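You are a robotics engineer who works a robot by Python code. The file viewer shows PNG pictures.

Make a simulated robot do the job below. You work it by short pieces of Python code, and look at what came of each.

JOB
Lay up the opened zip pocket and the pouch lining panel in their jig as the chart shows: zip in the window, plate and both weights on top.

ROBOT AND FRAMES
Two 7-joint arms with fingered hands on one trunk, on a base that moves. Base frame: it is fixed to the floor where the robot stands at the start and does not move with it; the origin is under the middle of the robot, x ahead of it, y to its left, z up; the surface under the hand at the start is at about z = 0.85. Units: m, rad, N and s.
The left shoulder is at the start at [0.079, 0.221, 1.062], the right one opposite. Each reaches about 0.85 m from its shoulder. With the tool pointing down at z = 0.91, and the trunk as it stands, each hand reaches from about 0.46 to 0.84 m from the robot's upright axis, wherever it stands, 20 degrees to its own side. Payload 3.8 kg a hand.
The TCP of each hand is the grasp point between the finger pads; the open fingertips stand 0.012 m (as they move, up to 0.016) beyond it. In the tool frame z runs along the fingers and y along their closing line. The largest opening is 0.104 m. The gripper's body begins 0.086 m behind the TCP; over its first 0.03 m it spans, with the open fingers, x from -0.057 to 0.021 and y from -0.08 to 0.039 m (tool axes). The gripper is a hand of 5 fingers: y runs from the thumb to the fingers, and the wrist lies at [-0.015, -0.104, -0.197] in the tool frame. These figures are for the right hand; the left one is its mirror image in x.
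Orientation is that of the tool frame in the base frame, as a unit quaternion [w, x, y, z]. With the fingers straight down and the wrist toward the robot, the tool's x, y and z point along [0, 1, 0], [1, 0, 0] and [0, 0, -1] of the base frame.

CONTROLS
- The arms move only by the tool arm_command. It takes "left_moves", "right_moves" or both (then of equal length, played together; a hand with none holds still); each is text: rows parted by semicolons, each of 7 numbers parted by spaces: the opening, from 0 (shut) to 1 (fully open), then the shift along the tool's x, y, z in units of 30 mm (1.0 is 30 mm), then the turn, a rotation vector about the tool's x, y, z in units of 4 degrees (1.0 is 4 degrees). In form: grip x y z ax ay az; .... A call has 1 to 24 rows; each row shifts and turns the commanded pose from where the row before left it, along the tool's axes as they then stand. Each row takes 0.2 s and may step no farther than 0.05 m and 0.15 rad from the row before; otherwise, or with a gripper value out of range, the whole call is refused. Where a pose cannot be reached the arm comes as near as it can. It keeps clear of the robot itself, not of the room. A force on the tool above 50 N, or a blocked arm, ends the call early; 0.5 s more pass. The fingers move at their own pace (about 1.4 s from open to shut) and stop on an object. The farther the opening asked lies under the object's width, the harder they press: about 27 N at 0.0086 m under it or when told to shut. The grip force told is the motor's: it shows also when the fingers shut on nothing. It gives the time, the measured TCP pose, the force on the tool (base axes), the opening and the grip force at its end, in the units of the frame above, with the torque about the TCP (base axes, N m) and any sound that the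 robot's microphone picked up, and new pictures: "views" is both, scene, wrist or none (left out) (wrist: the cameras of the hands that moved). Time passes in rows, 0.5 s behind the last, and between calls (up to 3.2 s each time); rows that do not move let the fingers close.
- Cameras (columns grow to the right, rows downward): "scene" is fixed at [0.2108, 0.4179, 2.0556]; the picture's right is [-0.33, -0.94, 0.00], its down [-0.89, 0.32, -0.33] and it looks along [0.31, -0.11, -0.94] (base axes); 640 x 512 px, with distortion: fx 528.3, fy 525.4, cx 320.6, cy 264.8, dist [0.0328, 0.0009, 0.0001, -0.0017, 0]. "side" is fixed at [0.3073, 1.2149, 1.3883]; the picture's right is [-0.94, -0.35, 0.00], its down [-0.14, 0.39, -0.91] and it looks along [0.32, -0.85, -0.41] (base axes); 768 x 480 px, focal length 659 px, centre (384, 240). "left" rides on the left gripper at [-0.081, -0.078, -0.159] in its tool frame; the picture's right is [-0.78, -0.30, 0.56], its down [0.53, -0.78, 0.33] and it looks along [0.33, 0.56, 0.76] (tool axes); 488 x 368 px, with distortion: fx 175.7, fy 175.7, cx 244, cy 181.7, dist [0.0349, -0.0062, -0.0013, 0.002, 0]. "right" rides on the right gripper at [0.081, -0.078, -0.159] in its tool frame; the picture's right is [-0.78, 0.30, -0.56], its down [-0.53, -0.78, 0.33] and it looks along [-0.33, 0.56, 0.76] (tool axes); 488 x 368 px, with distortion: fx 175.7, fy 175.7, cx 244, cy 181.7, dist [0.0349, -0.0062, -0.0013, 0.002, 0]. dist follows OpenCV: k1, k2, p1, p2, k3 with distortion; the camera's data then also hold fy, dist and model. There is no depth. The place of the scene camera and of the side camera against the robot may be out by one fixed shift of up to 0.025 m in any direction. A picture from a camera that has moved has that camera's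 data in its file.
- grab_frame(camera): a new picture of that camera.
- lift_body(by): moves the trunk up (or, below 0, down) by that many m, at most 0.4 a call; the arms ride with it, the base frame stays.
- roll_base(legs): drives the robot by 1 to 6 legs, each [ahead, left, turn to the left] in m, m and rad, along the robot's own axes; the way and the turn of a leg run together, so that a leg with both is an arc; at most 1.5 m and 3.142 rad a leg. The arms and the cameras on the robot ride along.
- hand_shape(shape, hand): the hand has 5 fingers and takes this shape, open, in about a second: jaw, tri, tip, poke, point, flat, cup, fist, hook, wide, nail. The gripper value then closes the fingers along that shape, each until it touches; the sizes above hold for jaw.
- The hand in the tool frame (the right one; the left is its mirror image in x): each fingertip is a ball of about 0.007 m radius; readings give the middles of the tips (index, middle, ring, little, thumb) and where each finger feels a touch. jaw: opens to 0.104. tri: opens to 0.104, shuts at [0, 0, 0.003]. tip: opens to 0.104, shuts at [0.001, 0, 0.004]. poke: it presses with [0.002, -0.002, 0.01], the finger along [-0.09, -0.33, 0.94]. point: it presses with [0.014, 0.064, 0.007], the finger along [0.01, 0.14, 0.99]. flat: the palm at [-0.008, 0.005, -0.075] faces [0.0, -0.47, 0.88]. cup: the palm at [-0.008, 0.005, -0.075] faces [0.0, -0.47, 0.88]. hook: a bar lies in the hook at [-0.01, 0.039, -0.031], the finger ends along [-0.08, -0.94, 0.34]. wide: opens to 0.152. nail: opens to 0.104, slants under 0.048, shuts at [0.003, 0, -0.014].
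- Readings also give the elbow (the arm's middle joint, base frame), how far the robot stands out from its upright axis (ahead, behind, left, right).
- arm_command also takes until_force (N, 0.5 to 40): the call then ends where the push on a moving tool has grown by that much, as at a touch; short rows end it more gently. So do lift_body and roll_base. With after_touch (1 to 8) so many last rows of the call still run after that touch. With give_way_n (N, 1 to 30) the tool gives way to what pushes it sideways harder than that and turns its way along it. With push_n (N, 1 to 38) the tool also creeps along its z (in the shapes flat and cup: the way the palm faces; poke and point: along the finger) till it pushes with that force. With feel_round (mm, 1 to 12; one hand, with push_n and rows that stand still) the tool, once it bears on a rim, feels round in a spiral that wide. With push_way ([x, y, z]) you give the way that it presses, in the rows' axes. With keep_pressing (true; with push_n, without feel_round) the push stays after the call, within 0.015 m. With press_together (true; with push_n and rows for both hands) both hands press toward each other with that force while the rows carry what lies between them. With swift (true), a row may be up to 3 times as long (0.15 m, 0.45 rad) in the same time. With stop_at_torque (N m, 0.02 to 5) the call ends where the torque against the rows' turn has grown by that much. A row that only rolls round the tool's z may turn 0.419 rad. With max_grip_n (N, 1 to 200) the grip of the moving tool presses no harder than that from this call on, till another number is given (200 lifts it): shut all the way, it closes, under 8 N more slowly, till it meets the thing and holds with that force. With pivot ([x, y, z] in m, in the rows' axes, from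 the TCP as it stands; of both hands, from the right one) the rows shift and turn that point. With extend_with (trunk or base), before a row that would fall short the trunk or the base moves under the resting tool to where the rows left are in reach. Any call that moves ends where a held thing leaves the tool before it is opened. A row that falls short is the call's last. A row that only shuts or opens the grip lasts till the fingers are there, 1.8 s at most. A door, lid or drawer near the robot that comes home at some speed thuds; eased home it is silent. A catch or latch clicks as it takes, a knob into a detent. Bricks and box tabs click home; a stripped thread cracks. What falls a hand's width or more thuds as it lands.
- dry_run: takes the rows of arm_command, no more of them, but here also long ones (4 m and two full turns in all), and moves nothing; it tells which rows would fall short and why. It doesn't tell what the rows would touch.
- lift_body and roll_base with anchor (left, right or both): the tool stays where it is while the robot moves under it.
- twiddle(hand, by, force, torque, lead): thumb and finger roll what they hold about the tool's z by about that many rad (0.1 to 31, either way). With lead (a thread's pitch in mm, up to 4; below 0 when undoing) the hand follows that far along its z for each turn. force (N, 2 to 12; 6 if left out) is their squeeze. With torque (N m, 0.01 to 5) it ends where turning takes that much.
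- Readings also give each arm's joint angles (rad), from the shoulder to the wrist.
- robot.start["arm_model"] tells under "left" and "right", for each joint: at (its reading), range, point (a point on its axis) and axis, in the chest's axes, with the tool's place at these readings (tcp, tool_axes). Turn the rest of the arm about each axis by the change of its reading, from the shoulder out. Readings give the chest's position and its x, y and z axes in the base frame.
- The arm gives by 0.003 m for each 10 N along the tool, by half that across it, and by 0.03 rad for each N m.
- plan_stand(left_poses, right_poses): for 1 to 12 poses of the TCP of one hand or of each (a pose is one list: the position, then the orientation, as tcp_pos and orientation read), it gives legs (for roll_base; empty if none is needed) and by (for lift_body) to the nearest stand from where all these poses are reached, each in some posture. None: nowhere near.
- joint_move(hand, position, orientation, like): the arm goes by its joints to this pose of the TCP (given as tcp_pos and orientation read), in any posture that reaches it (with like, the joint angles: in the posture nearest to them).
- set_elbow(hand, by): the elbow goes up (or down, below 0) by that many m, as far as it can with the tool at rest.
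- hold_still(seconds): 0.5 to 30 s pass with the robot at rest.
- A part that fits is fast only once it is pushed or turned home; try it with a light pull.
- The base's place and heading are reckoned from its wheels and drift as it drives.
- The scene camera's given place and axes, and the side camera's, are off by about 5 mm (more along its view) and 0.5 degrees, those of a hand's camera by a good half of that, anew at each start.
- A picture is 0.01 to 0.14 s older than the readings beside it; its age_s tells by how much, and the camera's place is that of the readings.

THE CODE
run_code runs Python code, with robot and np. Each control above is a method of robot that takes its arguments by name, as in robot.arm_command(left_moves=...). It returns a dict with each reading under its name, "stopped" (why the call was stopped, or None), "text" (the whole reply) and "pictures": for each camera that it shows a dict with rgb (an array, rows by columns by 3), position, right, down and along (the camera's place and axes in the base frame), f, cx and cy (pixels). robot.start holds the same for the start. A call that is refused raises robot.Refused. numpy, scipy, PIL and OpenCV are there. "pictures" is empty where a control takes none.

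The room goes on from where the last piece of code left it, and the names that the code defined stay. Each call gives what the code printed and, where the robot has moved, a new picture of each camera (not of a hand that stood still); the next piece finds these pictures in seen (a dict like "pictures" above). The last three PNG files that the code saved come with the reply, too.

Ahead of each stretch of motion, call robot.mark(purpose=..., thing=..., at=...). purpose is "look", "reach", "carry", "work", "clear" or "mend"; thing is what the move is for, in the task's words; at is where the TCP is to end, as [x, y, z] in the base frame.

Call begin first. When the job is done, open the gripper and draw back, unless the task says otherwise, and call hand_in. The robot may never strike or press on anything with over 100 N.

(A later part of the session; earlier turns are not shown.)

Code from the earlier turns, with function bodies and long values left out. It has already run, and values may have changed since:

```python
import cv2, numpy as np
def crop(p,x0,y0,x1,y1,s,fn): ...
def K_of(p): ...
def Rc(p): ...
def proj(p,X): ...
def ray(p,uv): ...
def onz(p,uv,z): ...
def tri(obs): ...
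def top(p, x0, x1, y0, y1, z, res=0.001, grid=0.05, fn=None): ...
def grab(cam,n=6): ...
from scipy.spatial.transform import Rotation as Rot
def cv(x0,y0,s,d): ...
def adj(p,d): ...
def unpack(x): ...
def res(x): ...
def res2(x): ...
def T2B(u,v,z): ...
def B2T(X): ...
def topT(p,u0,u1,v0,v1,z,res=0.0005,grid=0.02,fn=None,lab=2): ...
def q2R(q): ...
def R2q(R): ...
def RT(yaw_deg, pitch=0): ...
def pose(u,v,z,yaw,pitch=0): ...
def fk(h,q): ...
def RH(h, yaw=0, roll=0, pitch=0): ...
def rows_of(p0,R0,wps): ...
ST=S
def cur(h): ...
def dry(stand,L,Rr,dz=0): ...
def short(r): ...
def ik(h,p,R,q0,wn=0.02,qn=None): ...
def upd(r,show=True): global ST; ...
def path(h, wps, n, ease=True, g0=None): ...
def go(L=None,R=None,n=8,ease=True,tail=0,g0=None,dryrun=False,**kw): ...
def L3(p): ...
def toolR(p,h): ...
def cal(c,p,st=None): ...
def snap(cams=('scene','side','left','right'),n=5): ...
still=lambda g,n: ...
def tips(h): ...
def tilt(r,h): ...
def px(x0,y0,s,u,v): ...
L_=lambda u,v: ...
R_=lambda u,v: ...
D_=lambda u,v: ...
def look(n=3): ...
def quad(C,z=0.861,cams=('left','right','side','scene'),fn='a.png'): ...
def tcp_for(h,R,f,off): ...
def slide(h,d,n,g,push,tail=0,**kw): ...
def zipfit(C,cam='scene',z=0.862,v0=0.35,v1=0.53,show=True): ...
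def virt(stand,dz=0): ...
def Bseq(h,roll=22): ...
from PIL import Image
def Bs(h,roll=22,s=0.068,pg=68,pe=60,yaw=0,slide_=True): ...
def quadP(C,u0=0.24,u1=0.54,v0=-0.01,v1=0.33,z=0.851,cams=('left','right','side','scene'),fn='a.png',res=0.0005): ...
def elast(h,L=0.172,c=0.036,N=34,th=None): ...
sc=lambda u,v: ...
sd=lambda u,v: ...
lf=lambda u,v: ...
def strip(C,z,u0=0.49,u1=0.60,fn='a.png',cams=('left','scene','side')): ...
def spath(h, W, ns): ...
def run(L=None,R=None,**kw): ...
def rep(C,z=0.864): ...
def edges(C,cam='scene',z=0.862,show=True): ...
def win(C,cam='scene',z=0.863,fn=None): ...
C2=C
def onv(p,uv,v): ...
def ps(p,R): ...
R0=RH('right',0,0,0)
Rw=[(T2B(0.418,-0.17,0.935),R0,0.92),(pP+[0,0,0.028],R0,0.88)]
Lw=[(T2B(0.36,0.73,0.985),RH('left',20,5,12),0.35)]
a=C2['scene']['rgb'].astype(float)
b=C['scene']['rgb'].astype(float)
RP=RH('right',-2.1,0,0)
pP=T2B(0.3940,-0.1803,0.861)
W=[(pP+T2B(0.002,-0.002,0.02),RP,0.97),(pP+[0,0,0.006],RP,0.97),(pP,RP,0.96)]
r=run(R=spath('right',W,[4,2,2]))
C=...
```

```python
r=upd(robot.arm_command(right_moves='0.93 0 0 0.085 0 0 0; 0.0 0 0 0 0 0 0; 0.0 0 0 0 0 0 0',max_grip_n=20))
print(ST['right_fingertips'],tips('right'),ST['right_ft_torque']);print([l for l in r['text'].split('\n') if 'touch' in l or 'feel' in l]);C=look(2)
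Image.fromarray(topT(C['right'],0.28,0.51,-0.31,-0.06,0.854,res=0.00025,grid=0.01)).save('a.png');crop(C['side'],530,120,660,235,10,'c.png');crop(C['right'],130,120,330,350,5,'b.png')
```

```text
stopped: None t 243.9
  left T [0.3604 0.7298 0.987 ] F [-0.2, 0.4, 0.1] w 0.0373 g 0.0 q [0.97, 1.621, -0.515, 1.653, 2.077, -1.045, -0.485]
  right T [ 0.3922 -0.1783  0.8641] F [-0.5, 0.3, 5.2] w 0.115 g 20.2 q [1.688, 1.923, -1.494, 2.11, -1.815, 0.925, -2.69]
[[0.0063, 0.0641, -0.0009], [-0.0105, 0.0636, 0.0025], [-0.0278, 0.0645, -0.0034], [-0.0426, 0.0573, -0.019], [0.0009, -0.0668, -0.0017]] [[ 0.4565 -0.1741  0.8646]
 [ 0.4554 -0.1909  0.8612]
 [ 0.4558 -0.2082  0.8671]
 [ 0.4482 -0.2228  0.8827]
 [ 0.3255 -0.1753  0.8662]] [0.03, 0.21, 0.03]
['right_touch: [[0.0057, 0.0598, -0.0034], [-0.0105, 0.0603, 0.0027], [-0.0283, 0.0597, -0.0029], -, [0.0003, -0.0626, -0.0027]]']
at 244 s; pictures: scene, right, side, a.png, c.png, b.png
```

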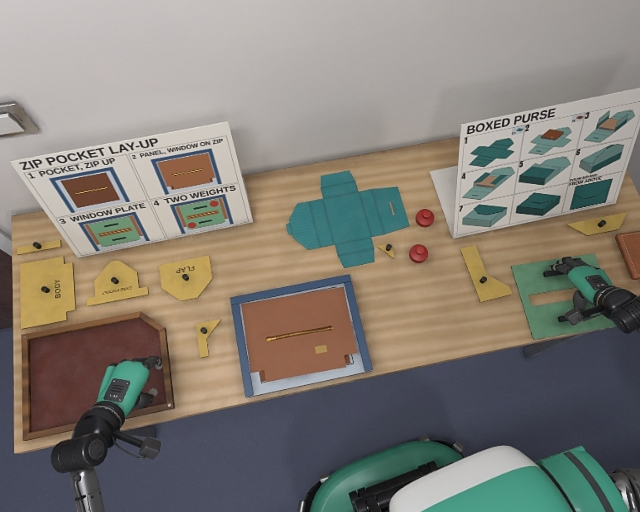

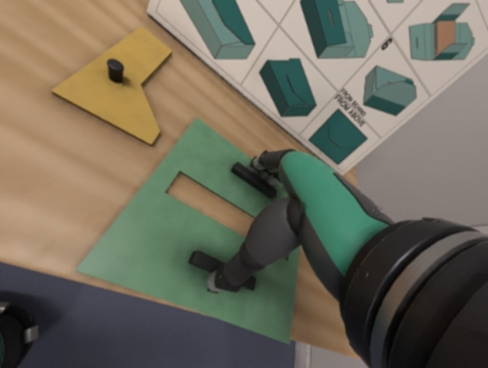

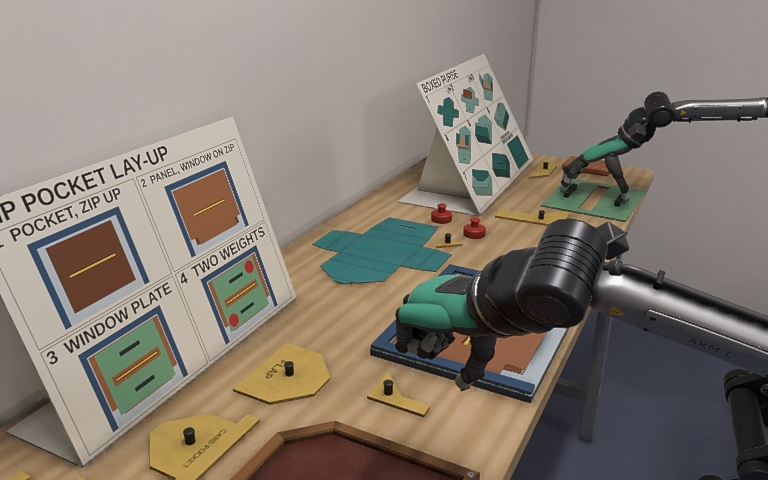

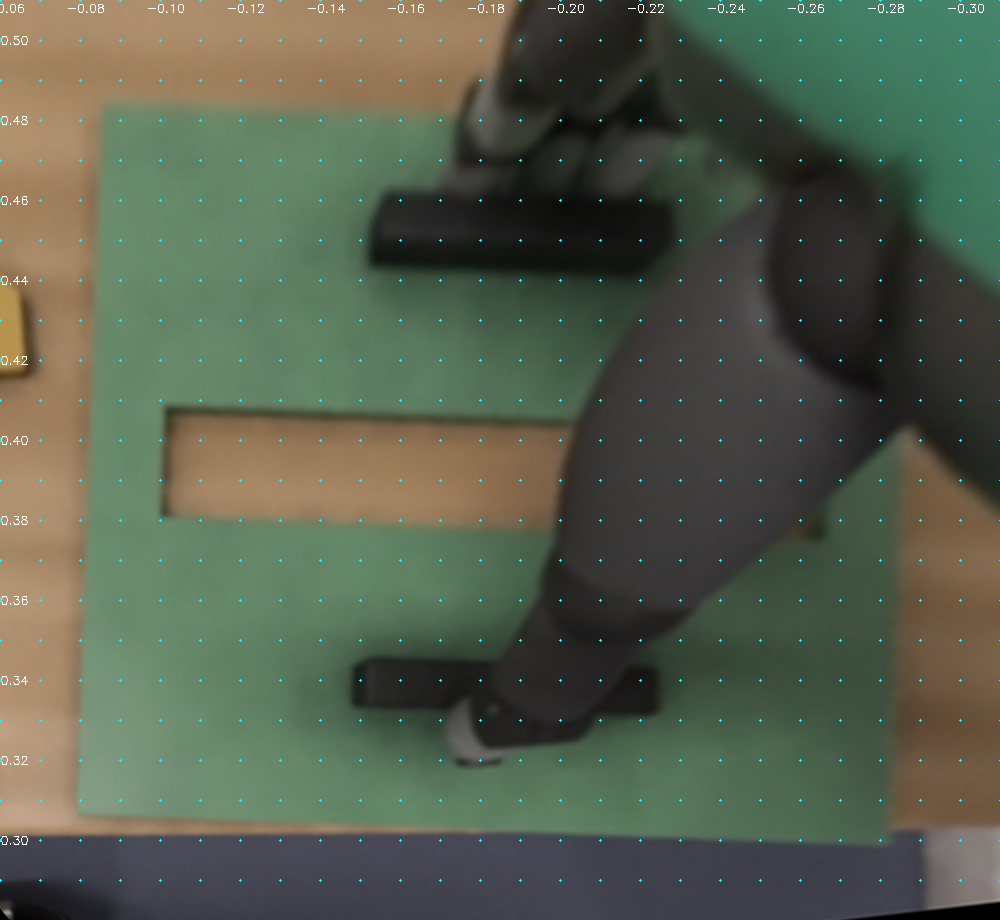

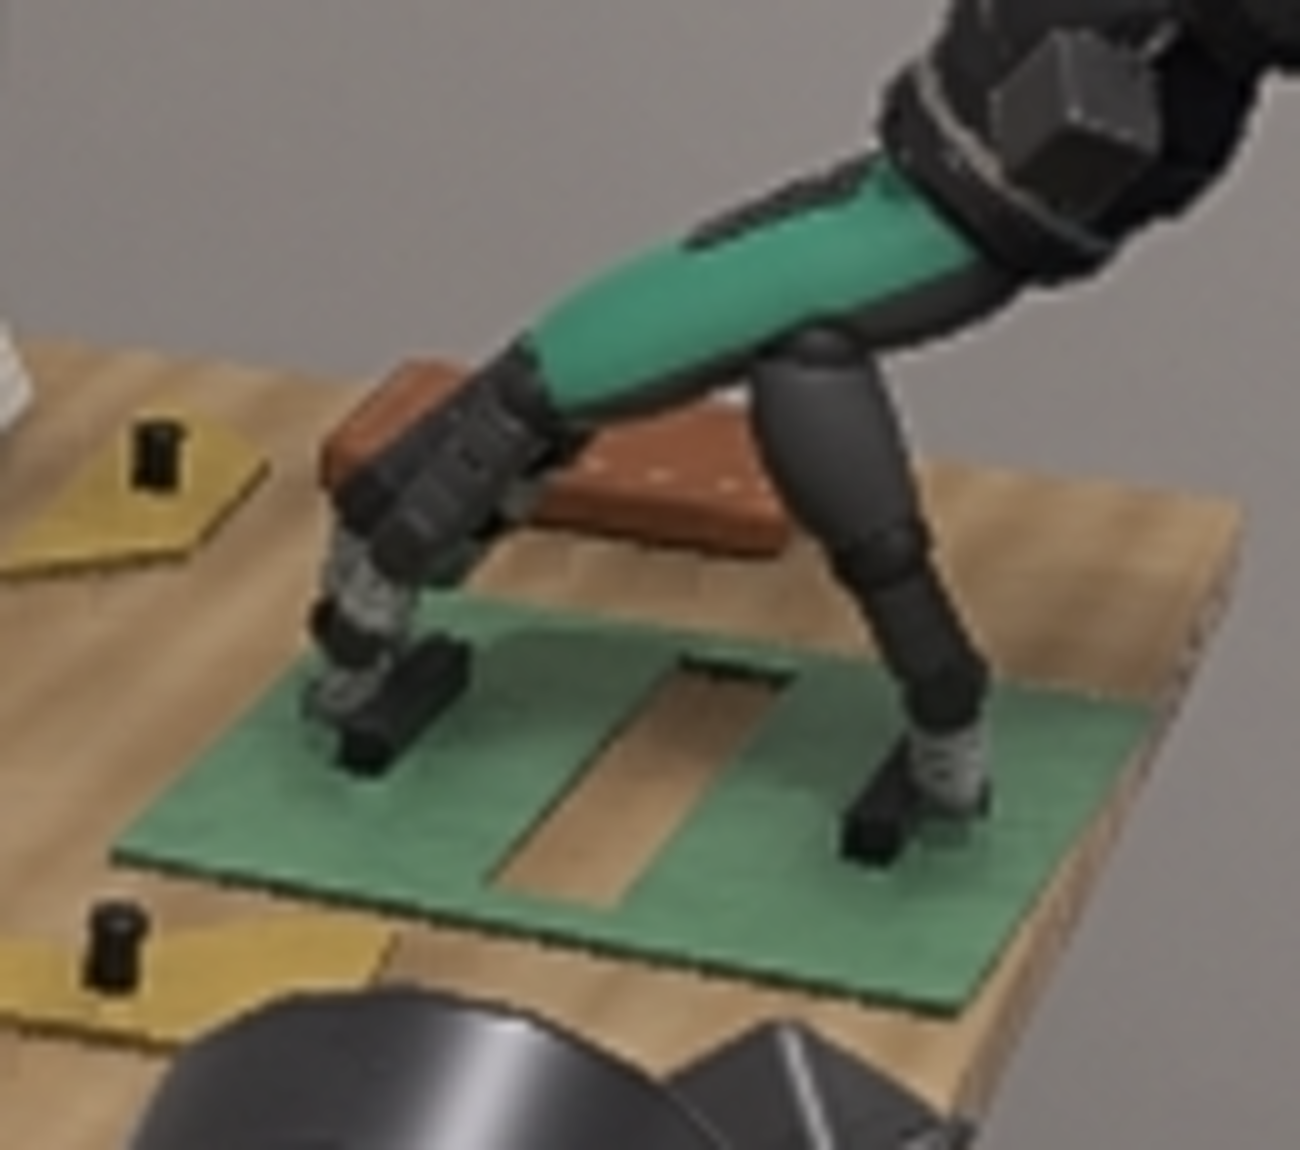

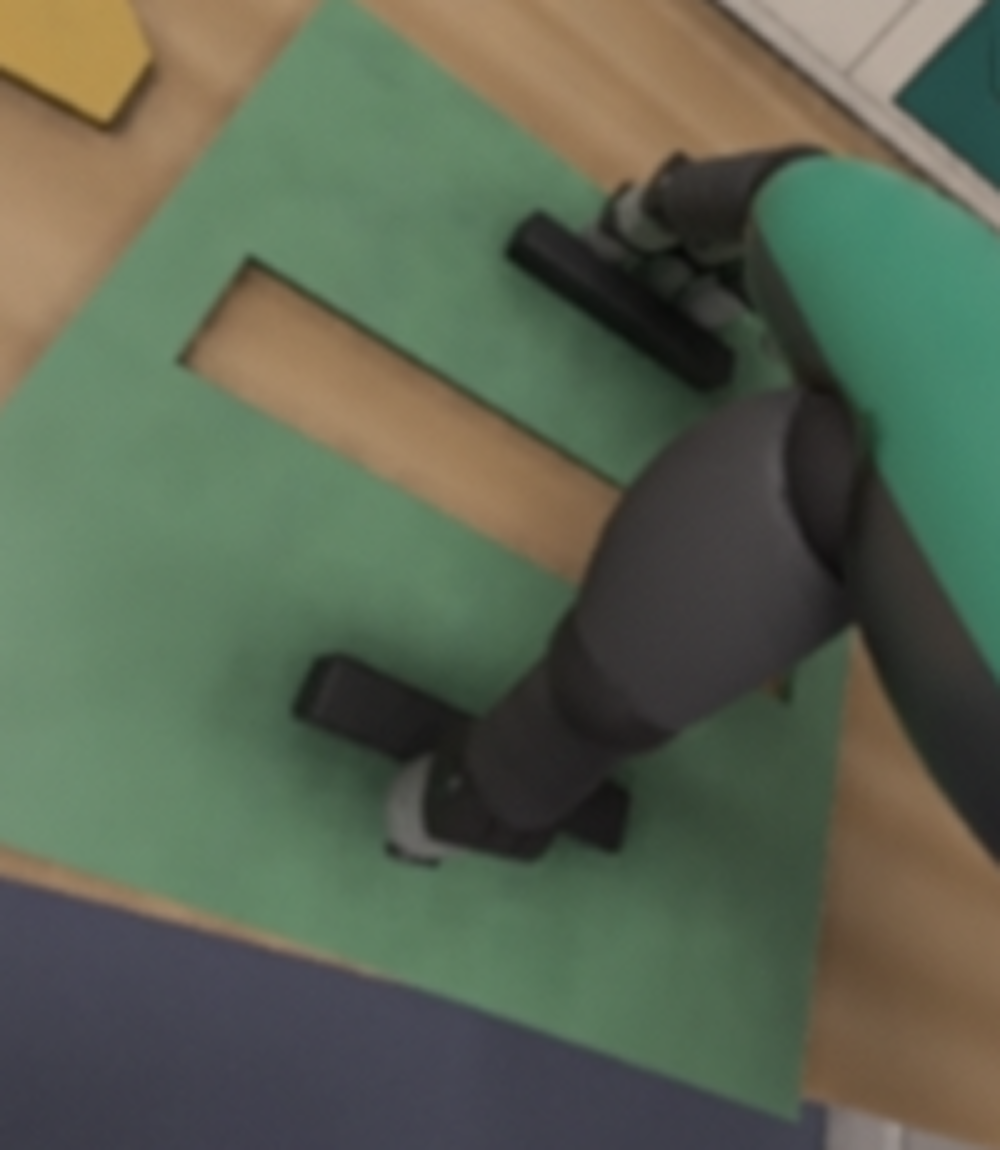

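```python
Cg=C;p0,Rg=cur('right');pG=p0.copy()
robot.mark(purpose="carry",thing="window plate",at=[float(x) for x in T2B(0.4195,0.442,0.877)])
W=[(p0+[0,0,0.012],Rg,0),(p0+T2B(0.004,0.003,0.034),Rg,0)]
r=run(R=spath('right',W,[3,3]))
if r:
    print(ST['right_fingertips'],ST['right_touch'],ST['right_ft_torque']);C=look(3)
    pn,Rn=cur('right')
    Image.fromarray(topT(C['right'],0.28,0.51,-0.31,-0.06,0.854+pn[2]-pG[2],res=0.00025,grid=0.01)).save('a.png');crop(C['side'],530,110,660,235,10,'c.png')
    Image.fromarray(np.clip(np.abs(C['right']['rgb'].astype(float)-Cg['right']['rgb'])*4,0,255).astype(np.uint8)).resize((1220,920)).save('b.png')
```

```text
stopped: None t 245.5
  left T [0.3613 0.7289 0.9854] F [-0.3, 0.5, 0.2] w 0.0373 g 0.0 q [0.97, 1.621, -0.515, 1.653, 2.077, -1.047, -0.483]
  right T [ 0.3978 -0.177   0.8953] F [0.1, 0.1, -3.3] w 0.1136 g 20.3 q [1.705, 1.909, -1.412, 2.105, -1.77, 1.011, -2.698]
[[0.0072, 0.0635, -0.0003], [-0.0105, 0.0636, 0.0025], [-0.0268, 0.0641, -0.0023], [-0.0426, 0.0573, -0.019], [0.0009, -0.0668, -0.0017]] [[0.0072, 0.0592, -0.0036], [-0.0114, 0.0592, 0.0019], [-0.0269, 0.0587, -0.0031], None, [0.0003, -0.0632, -0.0001]] [0.02, -0.02, -0.01]
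at 246 s; pictures: scene, right, side, a.png, c.png, b.png
```

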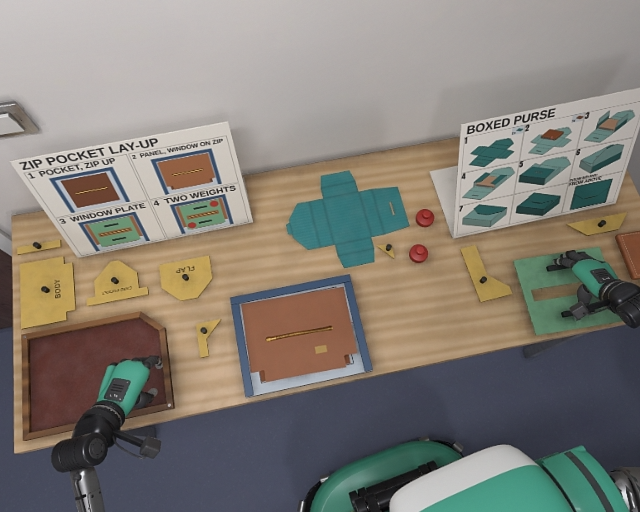

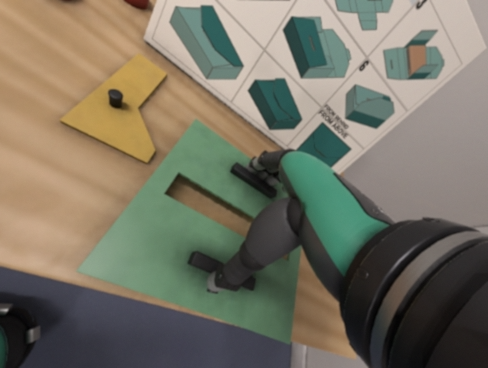

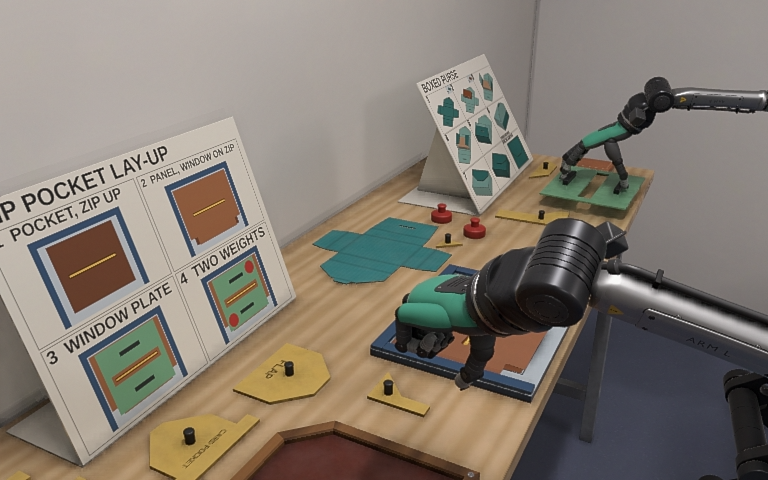

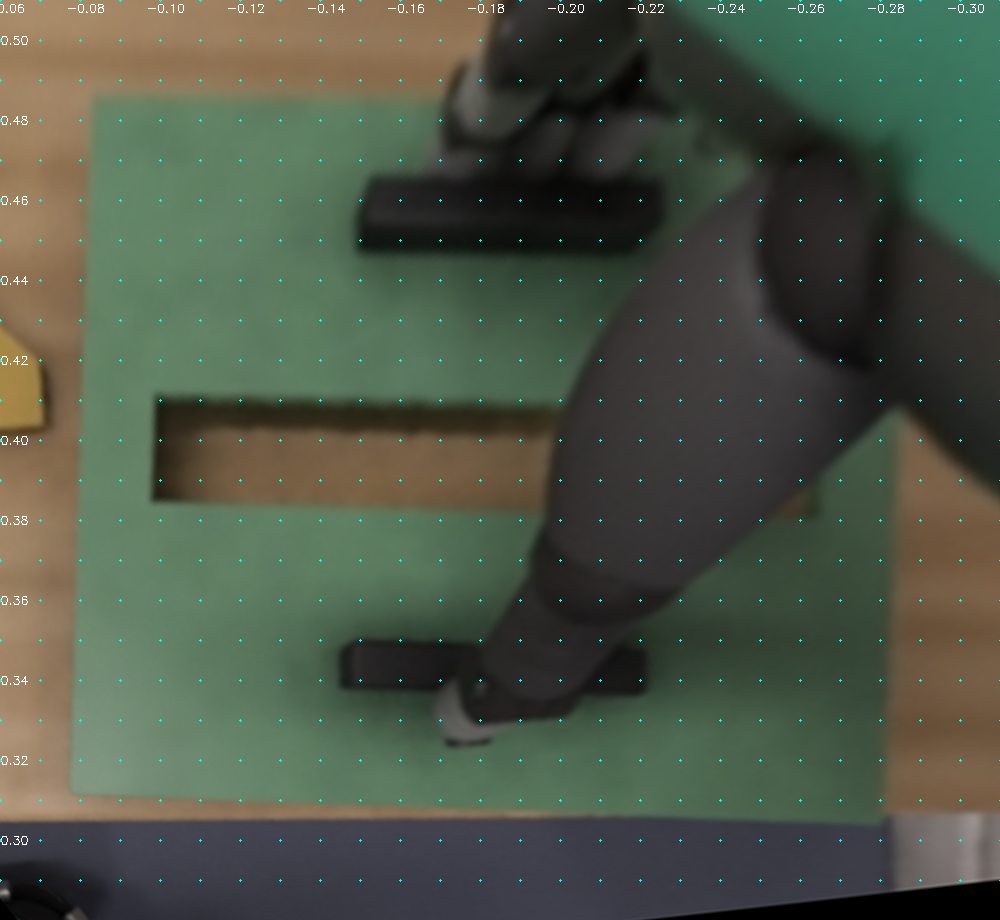

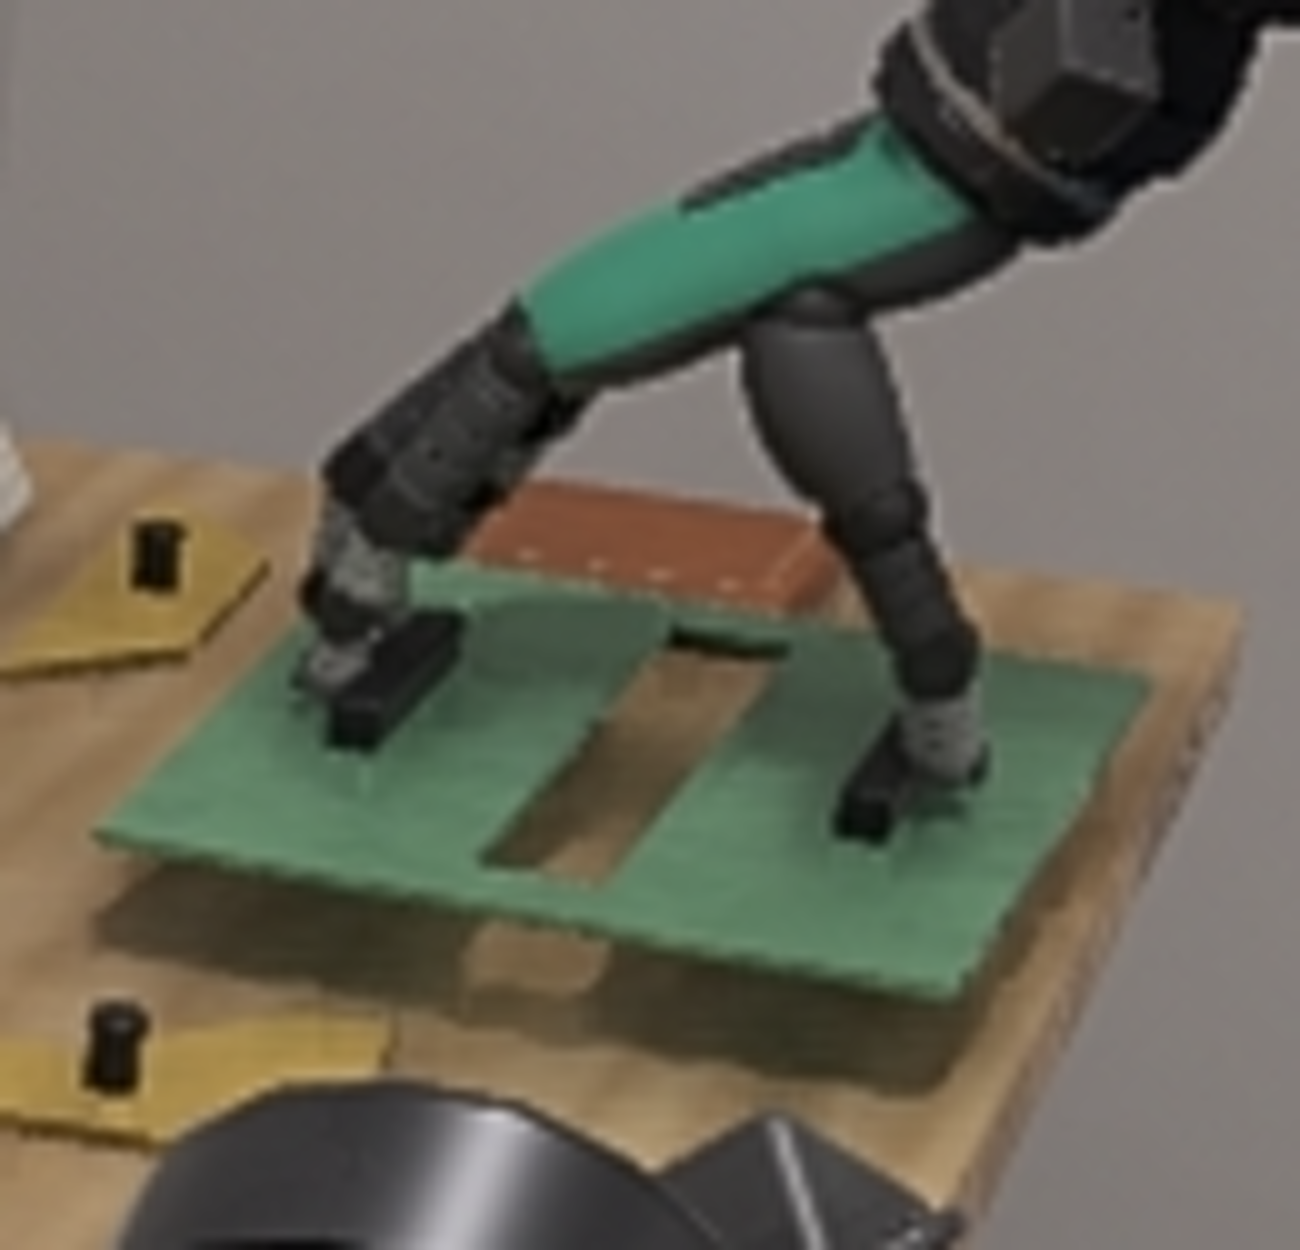

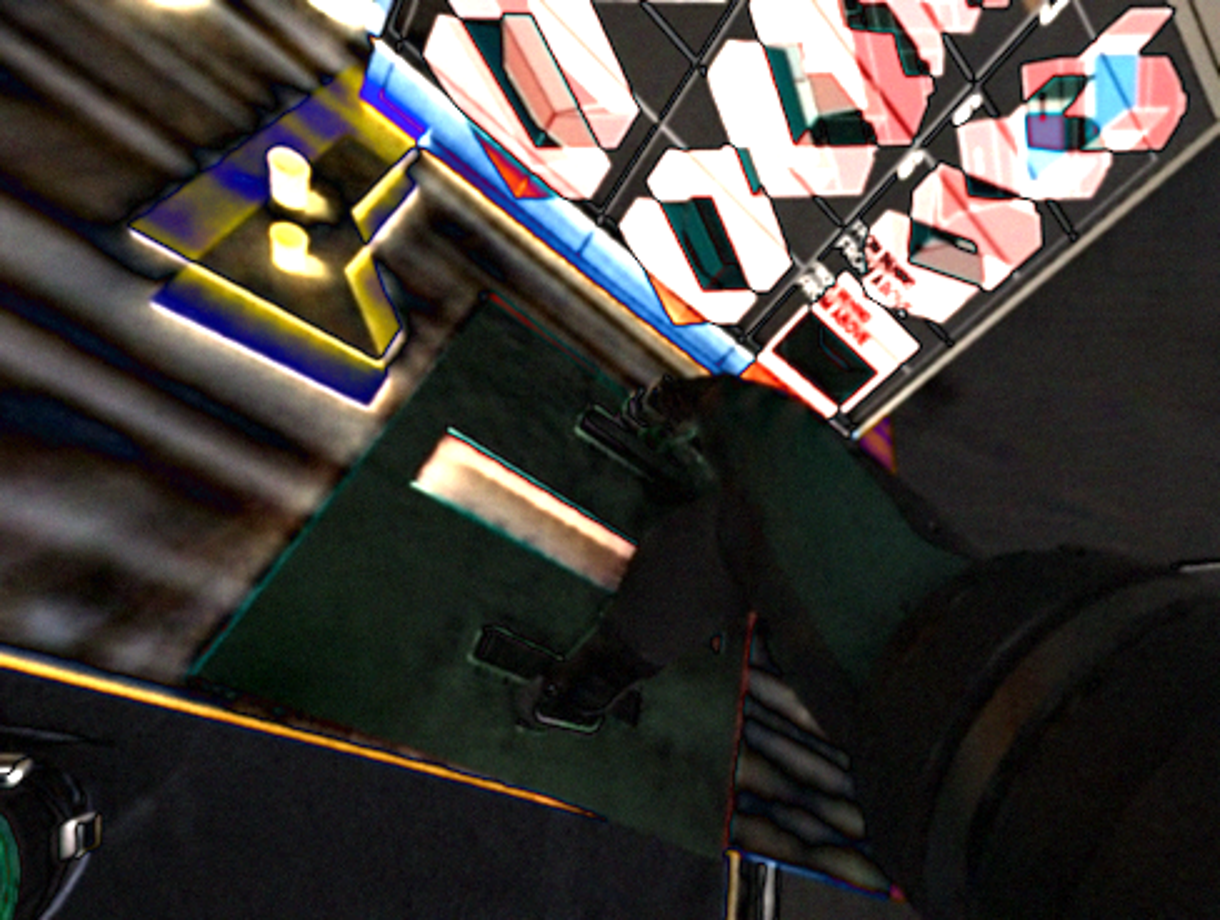

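```python
Ch=C
r=upd(robot.hold_still(seconds=2.0));print(ST['right_fingertips'],ST['right_touch'],ST['right_ft_torque'],ST['right_gripper_width']);C=look(4)
Image.fromarray(np.clip(np.abs(C['right']['rgb'].astype(float)-Ch['right']['rgb'])*6,0,255).astype(np.uint8)).resize((1220,920)).save('b.png')
crop(C['right'],60,100,330,360,5,'a.png');crop(Cg['right'],60,100,330,360,5,'c.png')
```

```text
stopped: None t 247.5
  left T [0.3613 0.7288 0.9854] F [0.3, 0.2, 0.7] w 0.0373 g 0.0 q [0.97, 1.621, -0.515, 1.653, 2.077, -1.047, -0.483]
  right T [ 0.3978 -0.1772  0.895 ] F [0.0, 0.3, -2.4] w 0.1131 g 19.9 q [1.705, 1.909, -1.414, 2.105, -1.77, 1.009, -2.698]
[[0.0068, 0.0642, 0.0], [-0.0105, 0.0636, 0.0025], [-0.0267, 0.0646, -0.0018], [-0.0426, 0.0573, -0.019], [0.0009, -0.0668, -0.0017]] [[0.0061, 0.0586, -0.0017], [-0.0106, 0.0588, 0.0028], [-0.0275, 0.0583, -0.0026], None, [0.0016, -0.0636, -0.0011]] [0.02, -0.02, -0.02] 0.1131
at 248 s; pictures: scene, side, b.png, a.png, c.png
```

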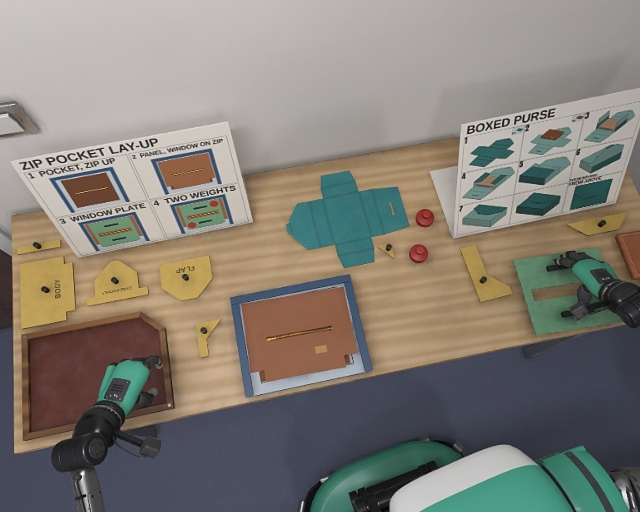

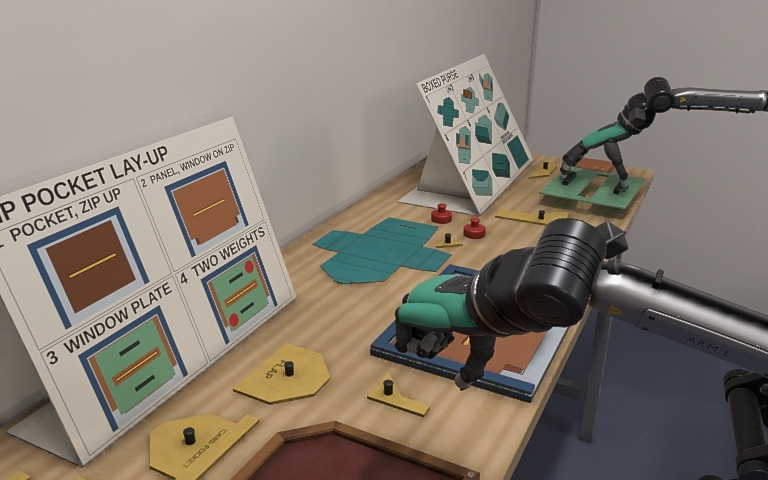

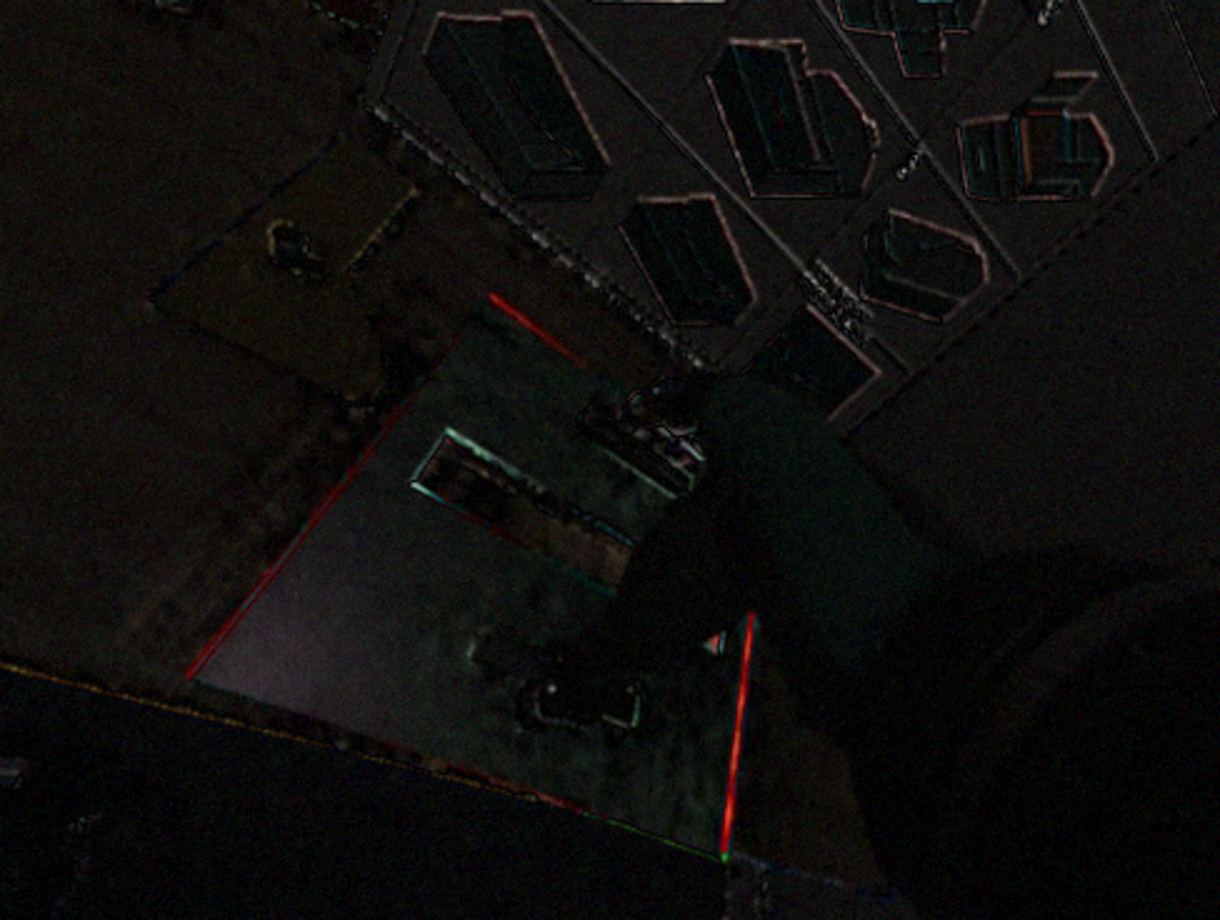

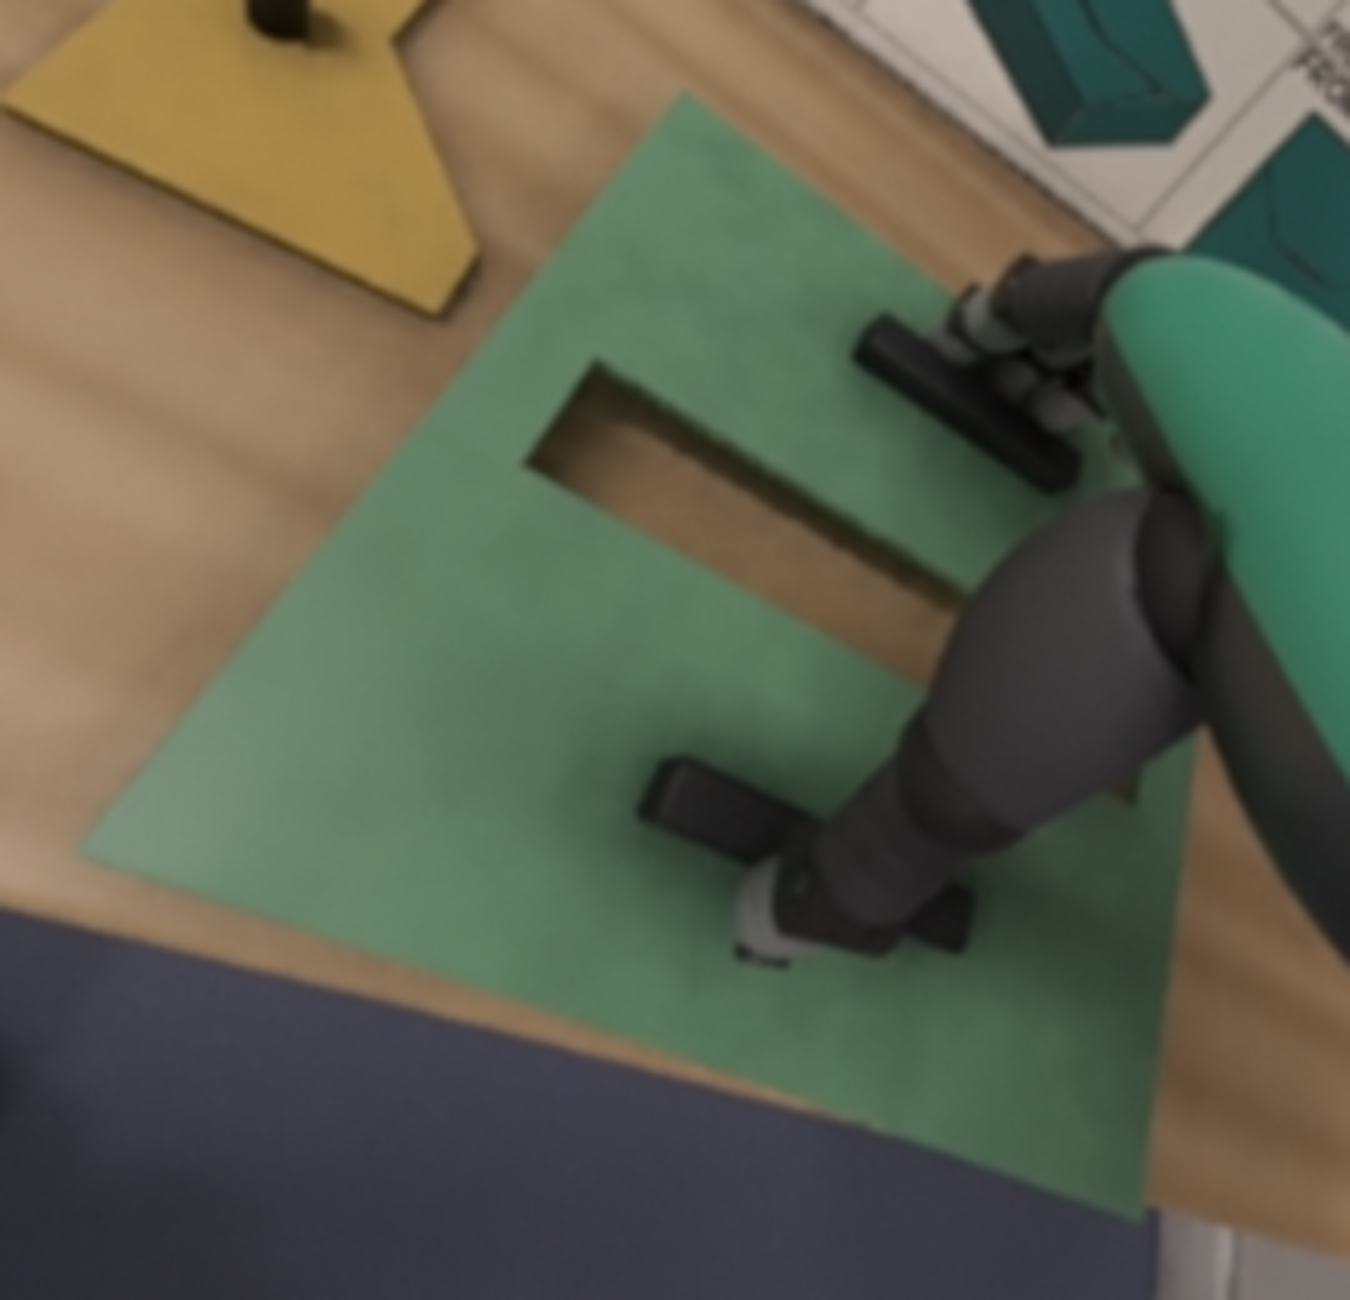

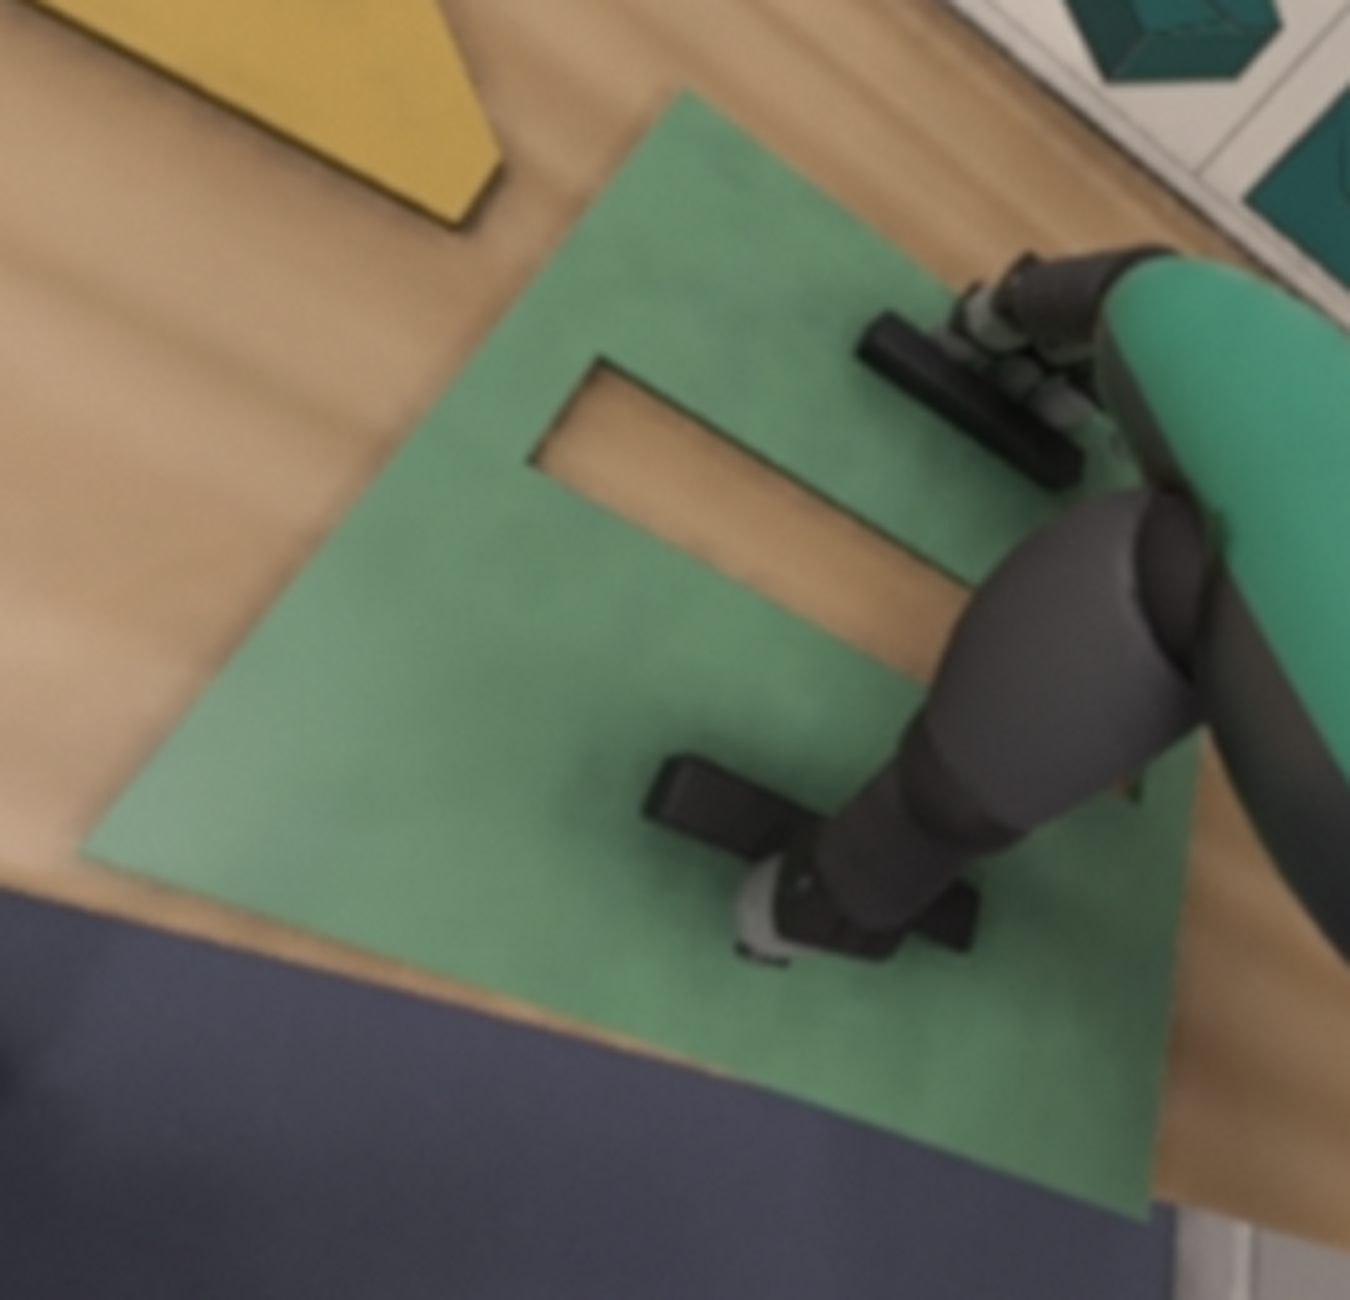

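```python
p0,Rn=cur('right');RQ=RH('right',-0.5,0,0)
print(np.degrees(Rot.from_matrix(Rg@RP.T).as_rotvec()),np.degrees(Rot.from_matrix(Rn@RP.T).as_rotvec()))
pQ=T2B(0.4205,0.4435,0.899)
W=[(T2B(0.40,-0.14,0.912),RP,0),(T2B(0.405,0.10,0.918),RH('right',-1.4,0,0),0),(T2B(0.417,0.38,0.914),RQ,0),(pQ,RQ,0)]
robot.mark(purpose="carry",thing="window plate",at=[float(x) for x in T2B(0.4205,0.4435,0.877)])
r=run(R=spath('right',W,[4,7,8,5]))
if r:
    print(ST['right_fingertips'],ST['right_touch'],ST['right_ft_torque']);C=look(4)
    zt=0.854+cur('right')[0][2]-pG[2];print(zt)
    quad(C,zt);quad(C,0.862,cams=('right','scene'),fn='b.png');crop(C['right'],60,100,330,360,5,'c.png')
```

```text
[0.18867086 0.3092132  0.2437916 ] [0.26273748 0.22183395 0.15637006]
stopped: stopped in row 19 (right hand): the held thing left the tool; the commanded pose is now the measured one t 251.8
  left T [0.3608 0.7287 0.9877] F [-0.6, -0.1, 0.5] w 0.0373 g 0.0 q [0.972, 1.623, -0.511, 1.653, 2.079, -1.049, -0.482]
  right T [0.4153 0.3419 0.9127] F [0.5, 0.3, 0.8] w 0.0803 g 0.1 q [1.81, 0.302, -1.443, 1.778, -2.196, 1.71, -1.604]
Traceback (most recent call last):
  File "code86", line 8, in <module>
    print(ST['right_fingertips'],ST['right_touch'],ST['right_ft_torque']);C=look(4)
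                                 ~~^^^^^^^^^^^^^^^
KeyError: 'right_touch'
at 252 s; pictures: scene, right, side
```

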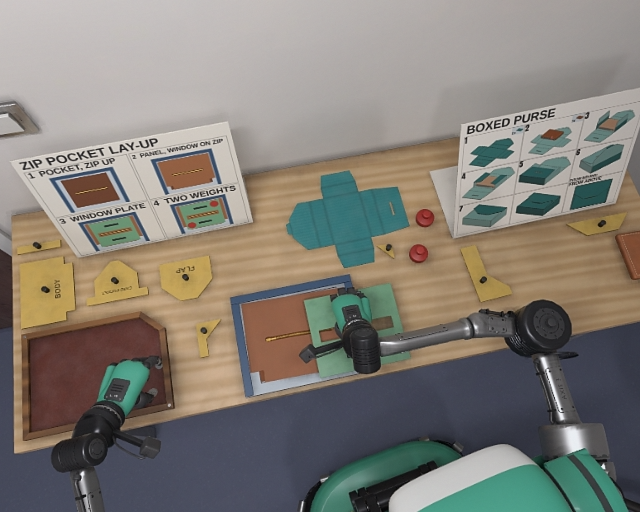

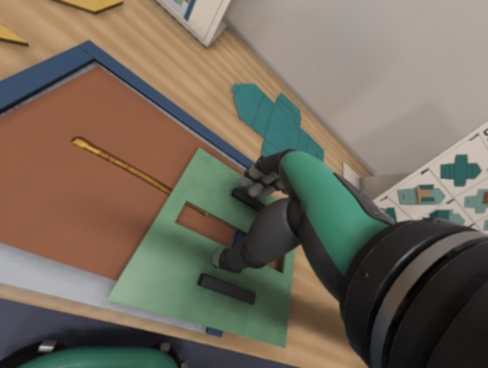

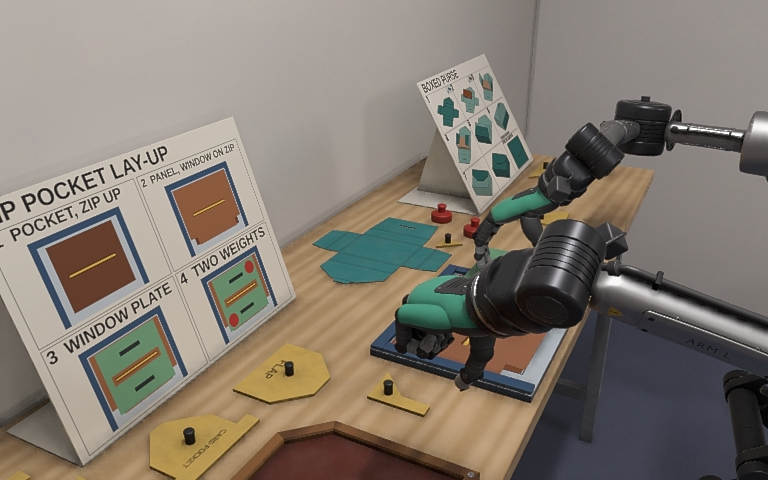

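```python
print(ST['text'])
C=look(5)
def quadW(C,z,cams=('left','right','side','scene'),fn='a.png',v0=0.18,v1=0.59):
    ims=[topT(C[c],0.29,0.55,v0,v1,z,res=0.0005,grid=0.01) for c in cams]
    im=np.hstack(ims) if len(ims)<3 else np.vstack([np.hstack(ims[:2]),np.hstack(ims[2:])])
    Image.fromarray(im).save(fn)
quadW(C,0.866);Image.fromarray(np.vstack([win(C),win(C,'right',0.864),win(C2)])).save('c.png');crop(C['left'],270,0,488,210,6,'b.png')
```

```text
clock: 251.8
left_tcp_pos: [0.4534, 0.675, 0.9877]
left_orientation: [0.11, 0.852, 0.511, 0.016]
left_force: [-0.6, -0.1, 0.5]
left_ft_torque: [0.0, 0.01, 0.05]
left_gripper_width: 0.0373
left_grasp_force: 0.0
left_shape: tip
left_fingertips: [[-0.0003, 0.0245, 0.0042], [0.0086, -0.0045, -0.0468], [0.0253, -0.0072, -0.0557], [0.0366, -0.0079, -0.0628], [-0.0002, -0.0254, 0.0032]]
left_joint angles: [0.972, 1.623, -0.511, 1.653, 2.079, -1.049, -0.482]
left_elbow: [0.0217, 0.7572, 1.082]
right_tcp_pos: [0.4566, 0.2844, 0.9127]
right_orientation: [0.002, 0.757, 0.653, -0.003]
right_force: [0.5, 0.3, 0.8]
right_ft_torque: [0.02, 0.0, 0.0]
right_gripper_width: 0.0803
right_grasp_force: 0.1
right_shape: wide
right_fingertips: [[0.0061, 0.0477, 0.004], [-0.0114, 0.041, 0.004], [-0.0277, 0.0512, -0.0007], [-0.0432, 0.0561, -0.0184], [0.0003, -0.0508, 0.0035]]
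right_joint angles: [1.81, 0.302, -1.443, 1.778, -2.196, 1.71, -1.604]
right_elbow: [0.296, -0.0359, 1.0702]
right joints allow a turn about the tool's z of: [1.745, -1.047]
trunk travel left (down, up): [-0.153, 0.303]
robot x, y, heading: [-0.0742, 0.248, 0.002]
stands out: [0.6, 0.354, 0.577, 0.355]
chest position: [-0.0351, 0.2437, 1.0753]
chest axes: [[0.9713, 0.0058, -0.2378], [-0.0057, 1.0, 0.0012], [0.2378, 0.0002, 0.9713]]
stopped in row 19 (right hand): the held thing left the tool; the commanded pose is now the measured one
at 254 s; pictures: a.png, c.png, b.png
```

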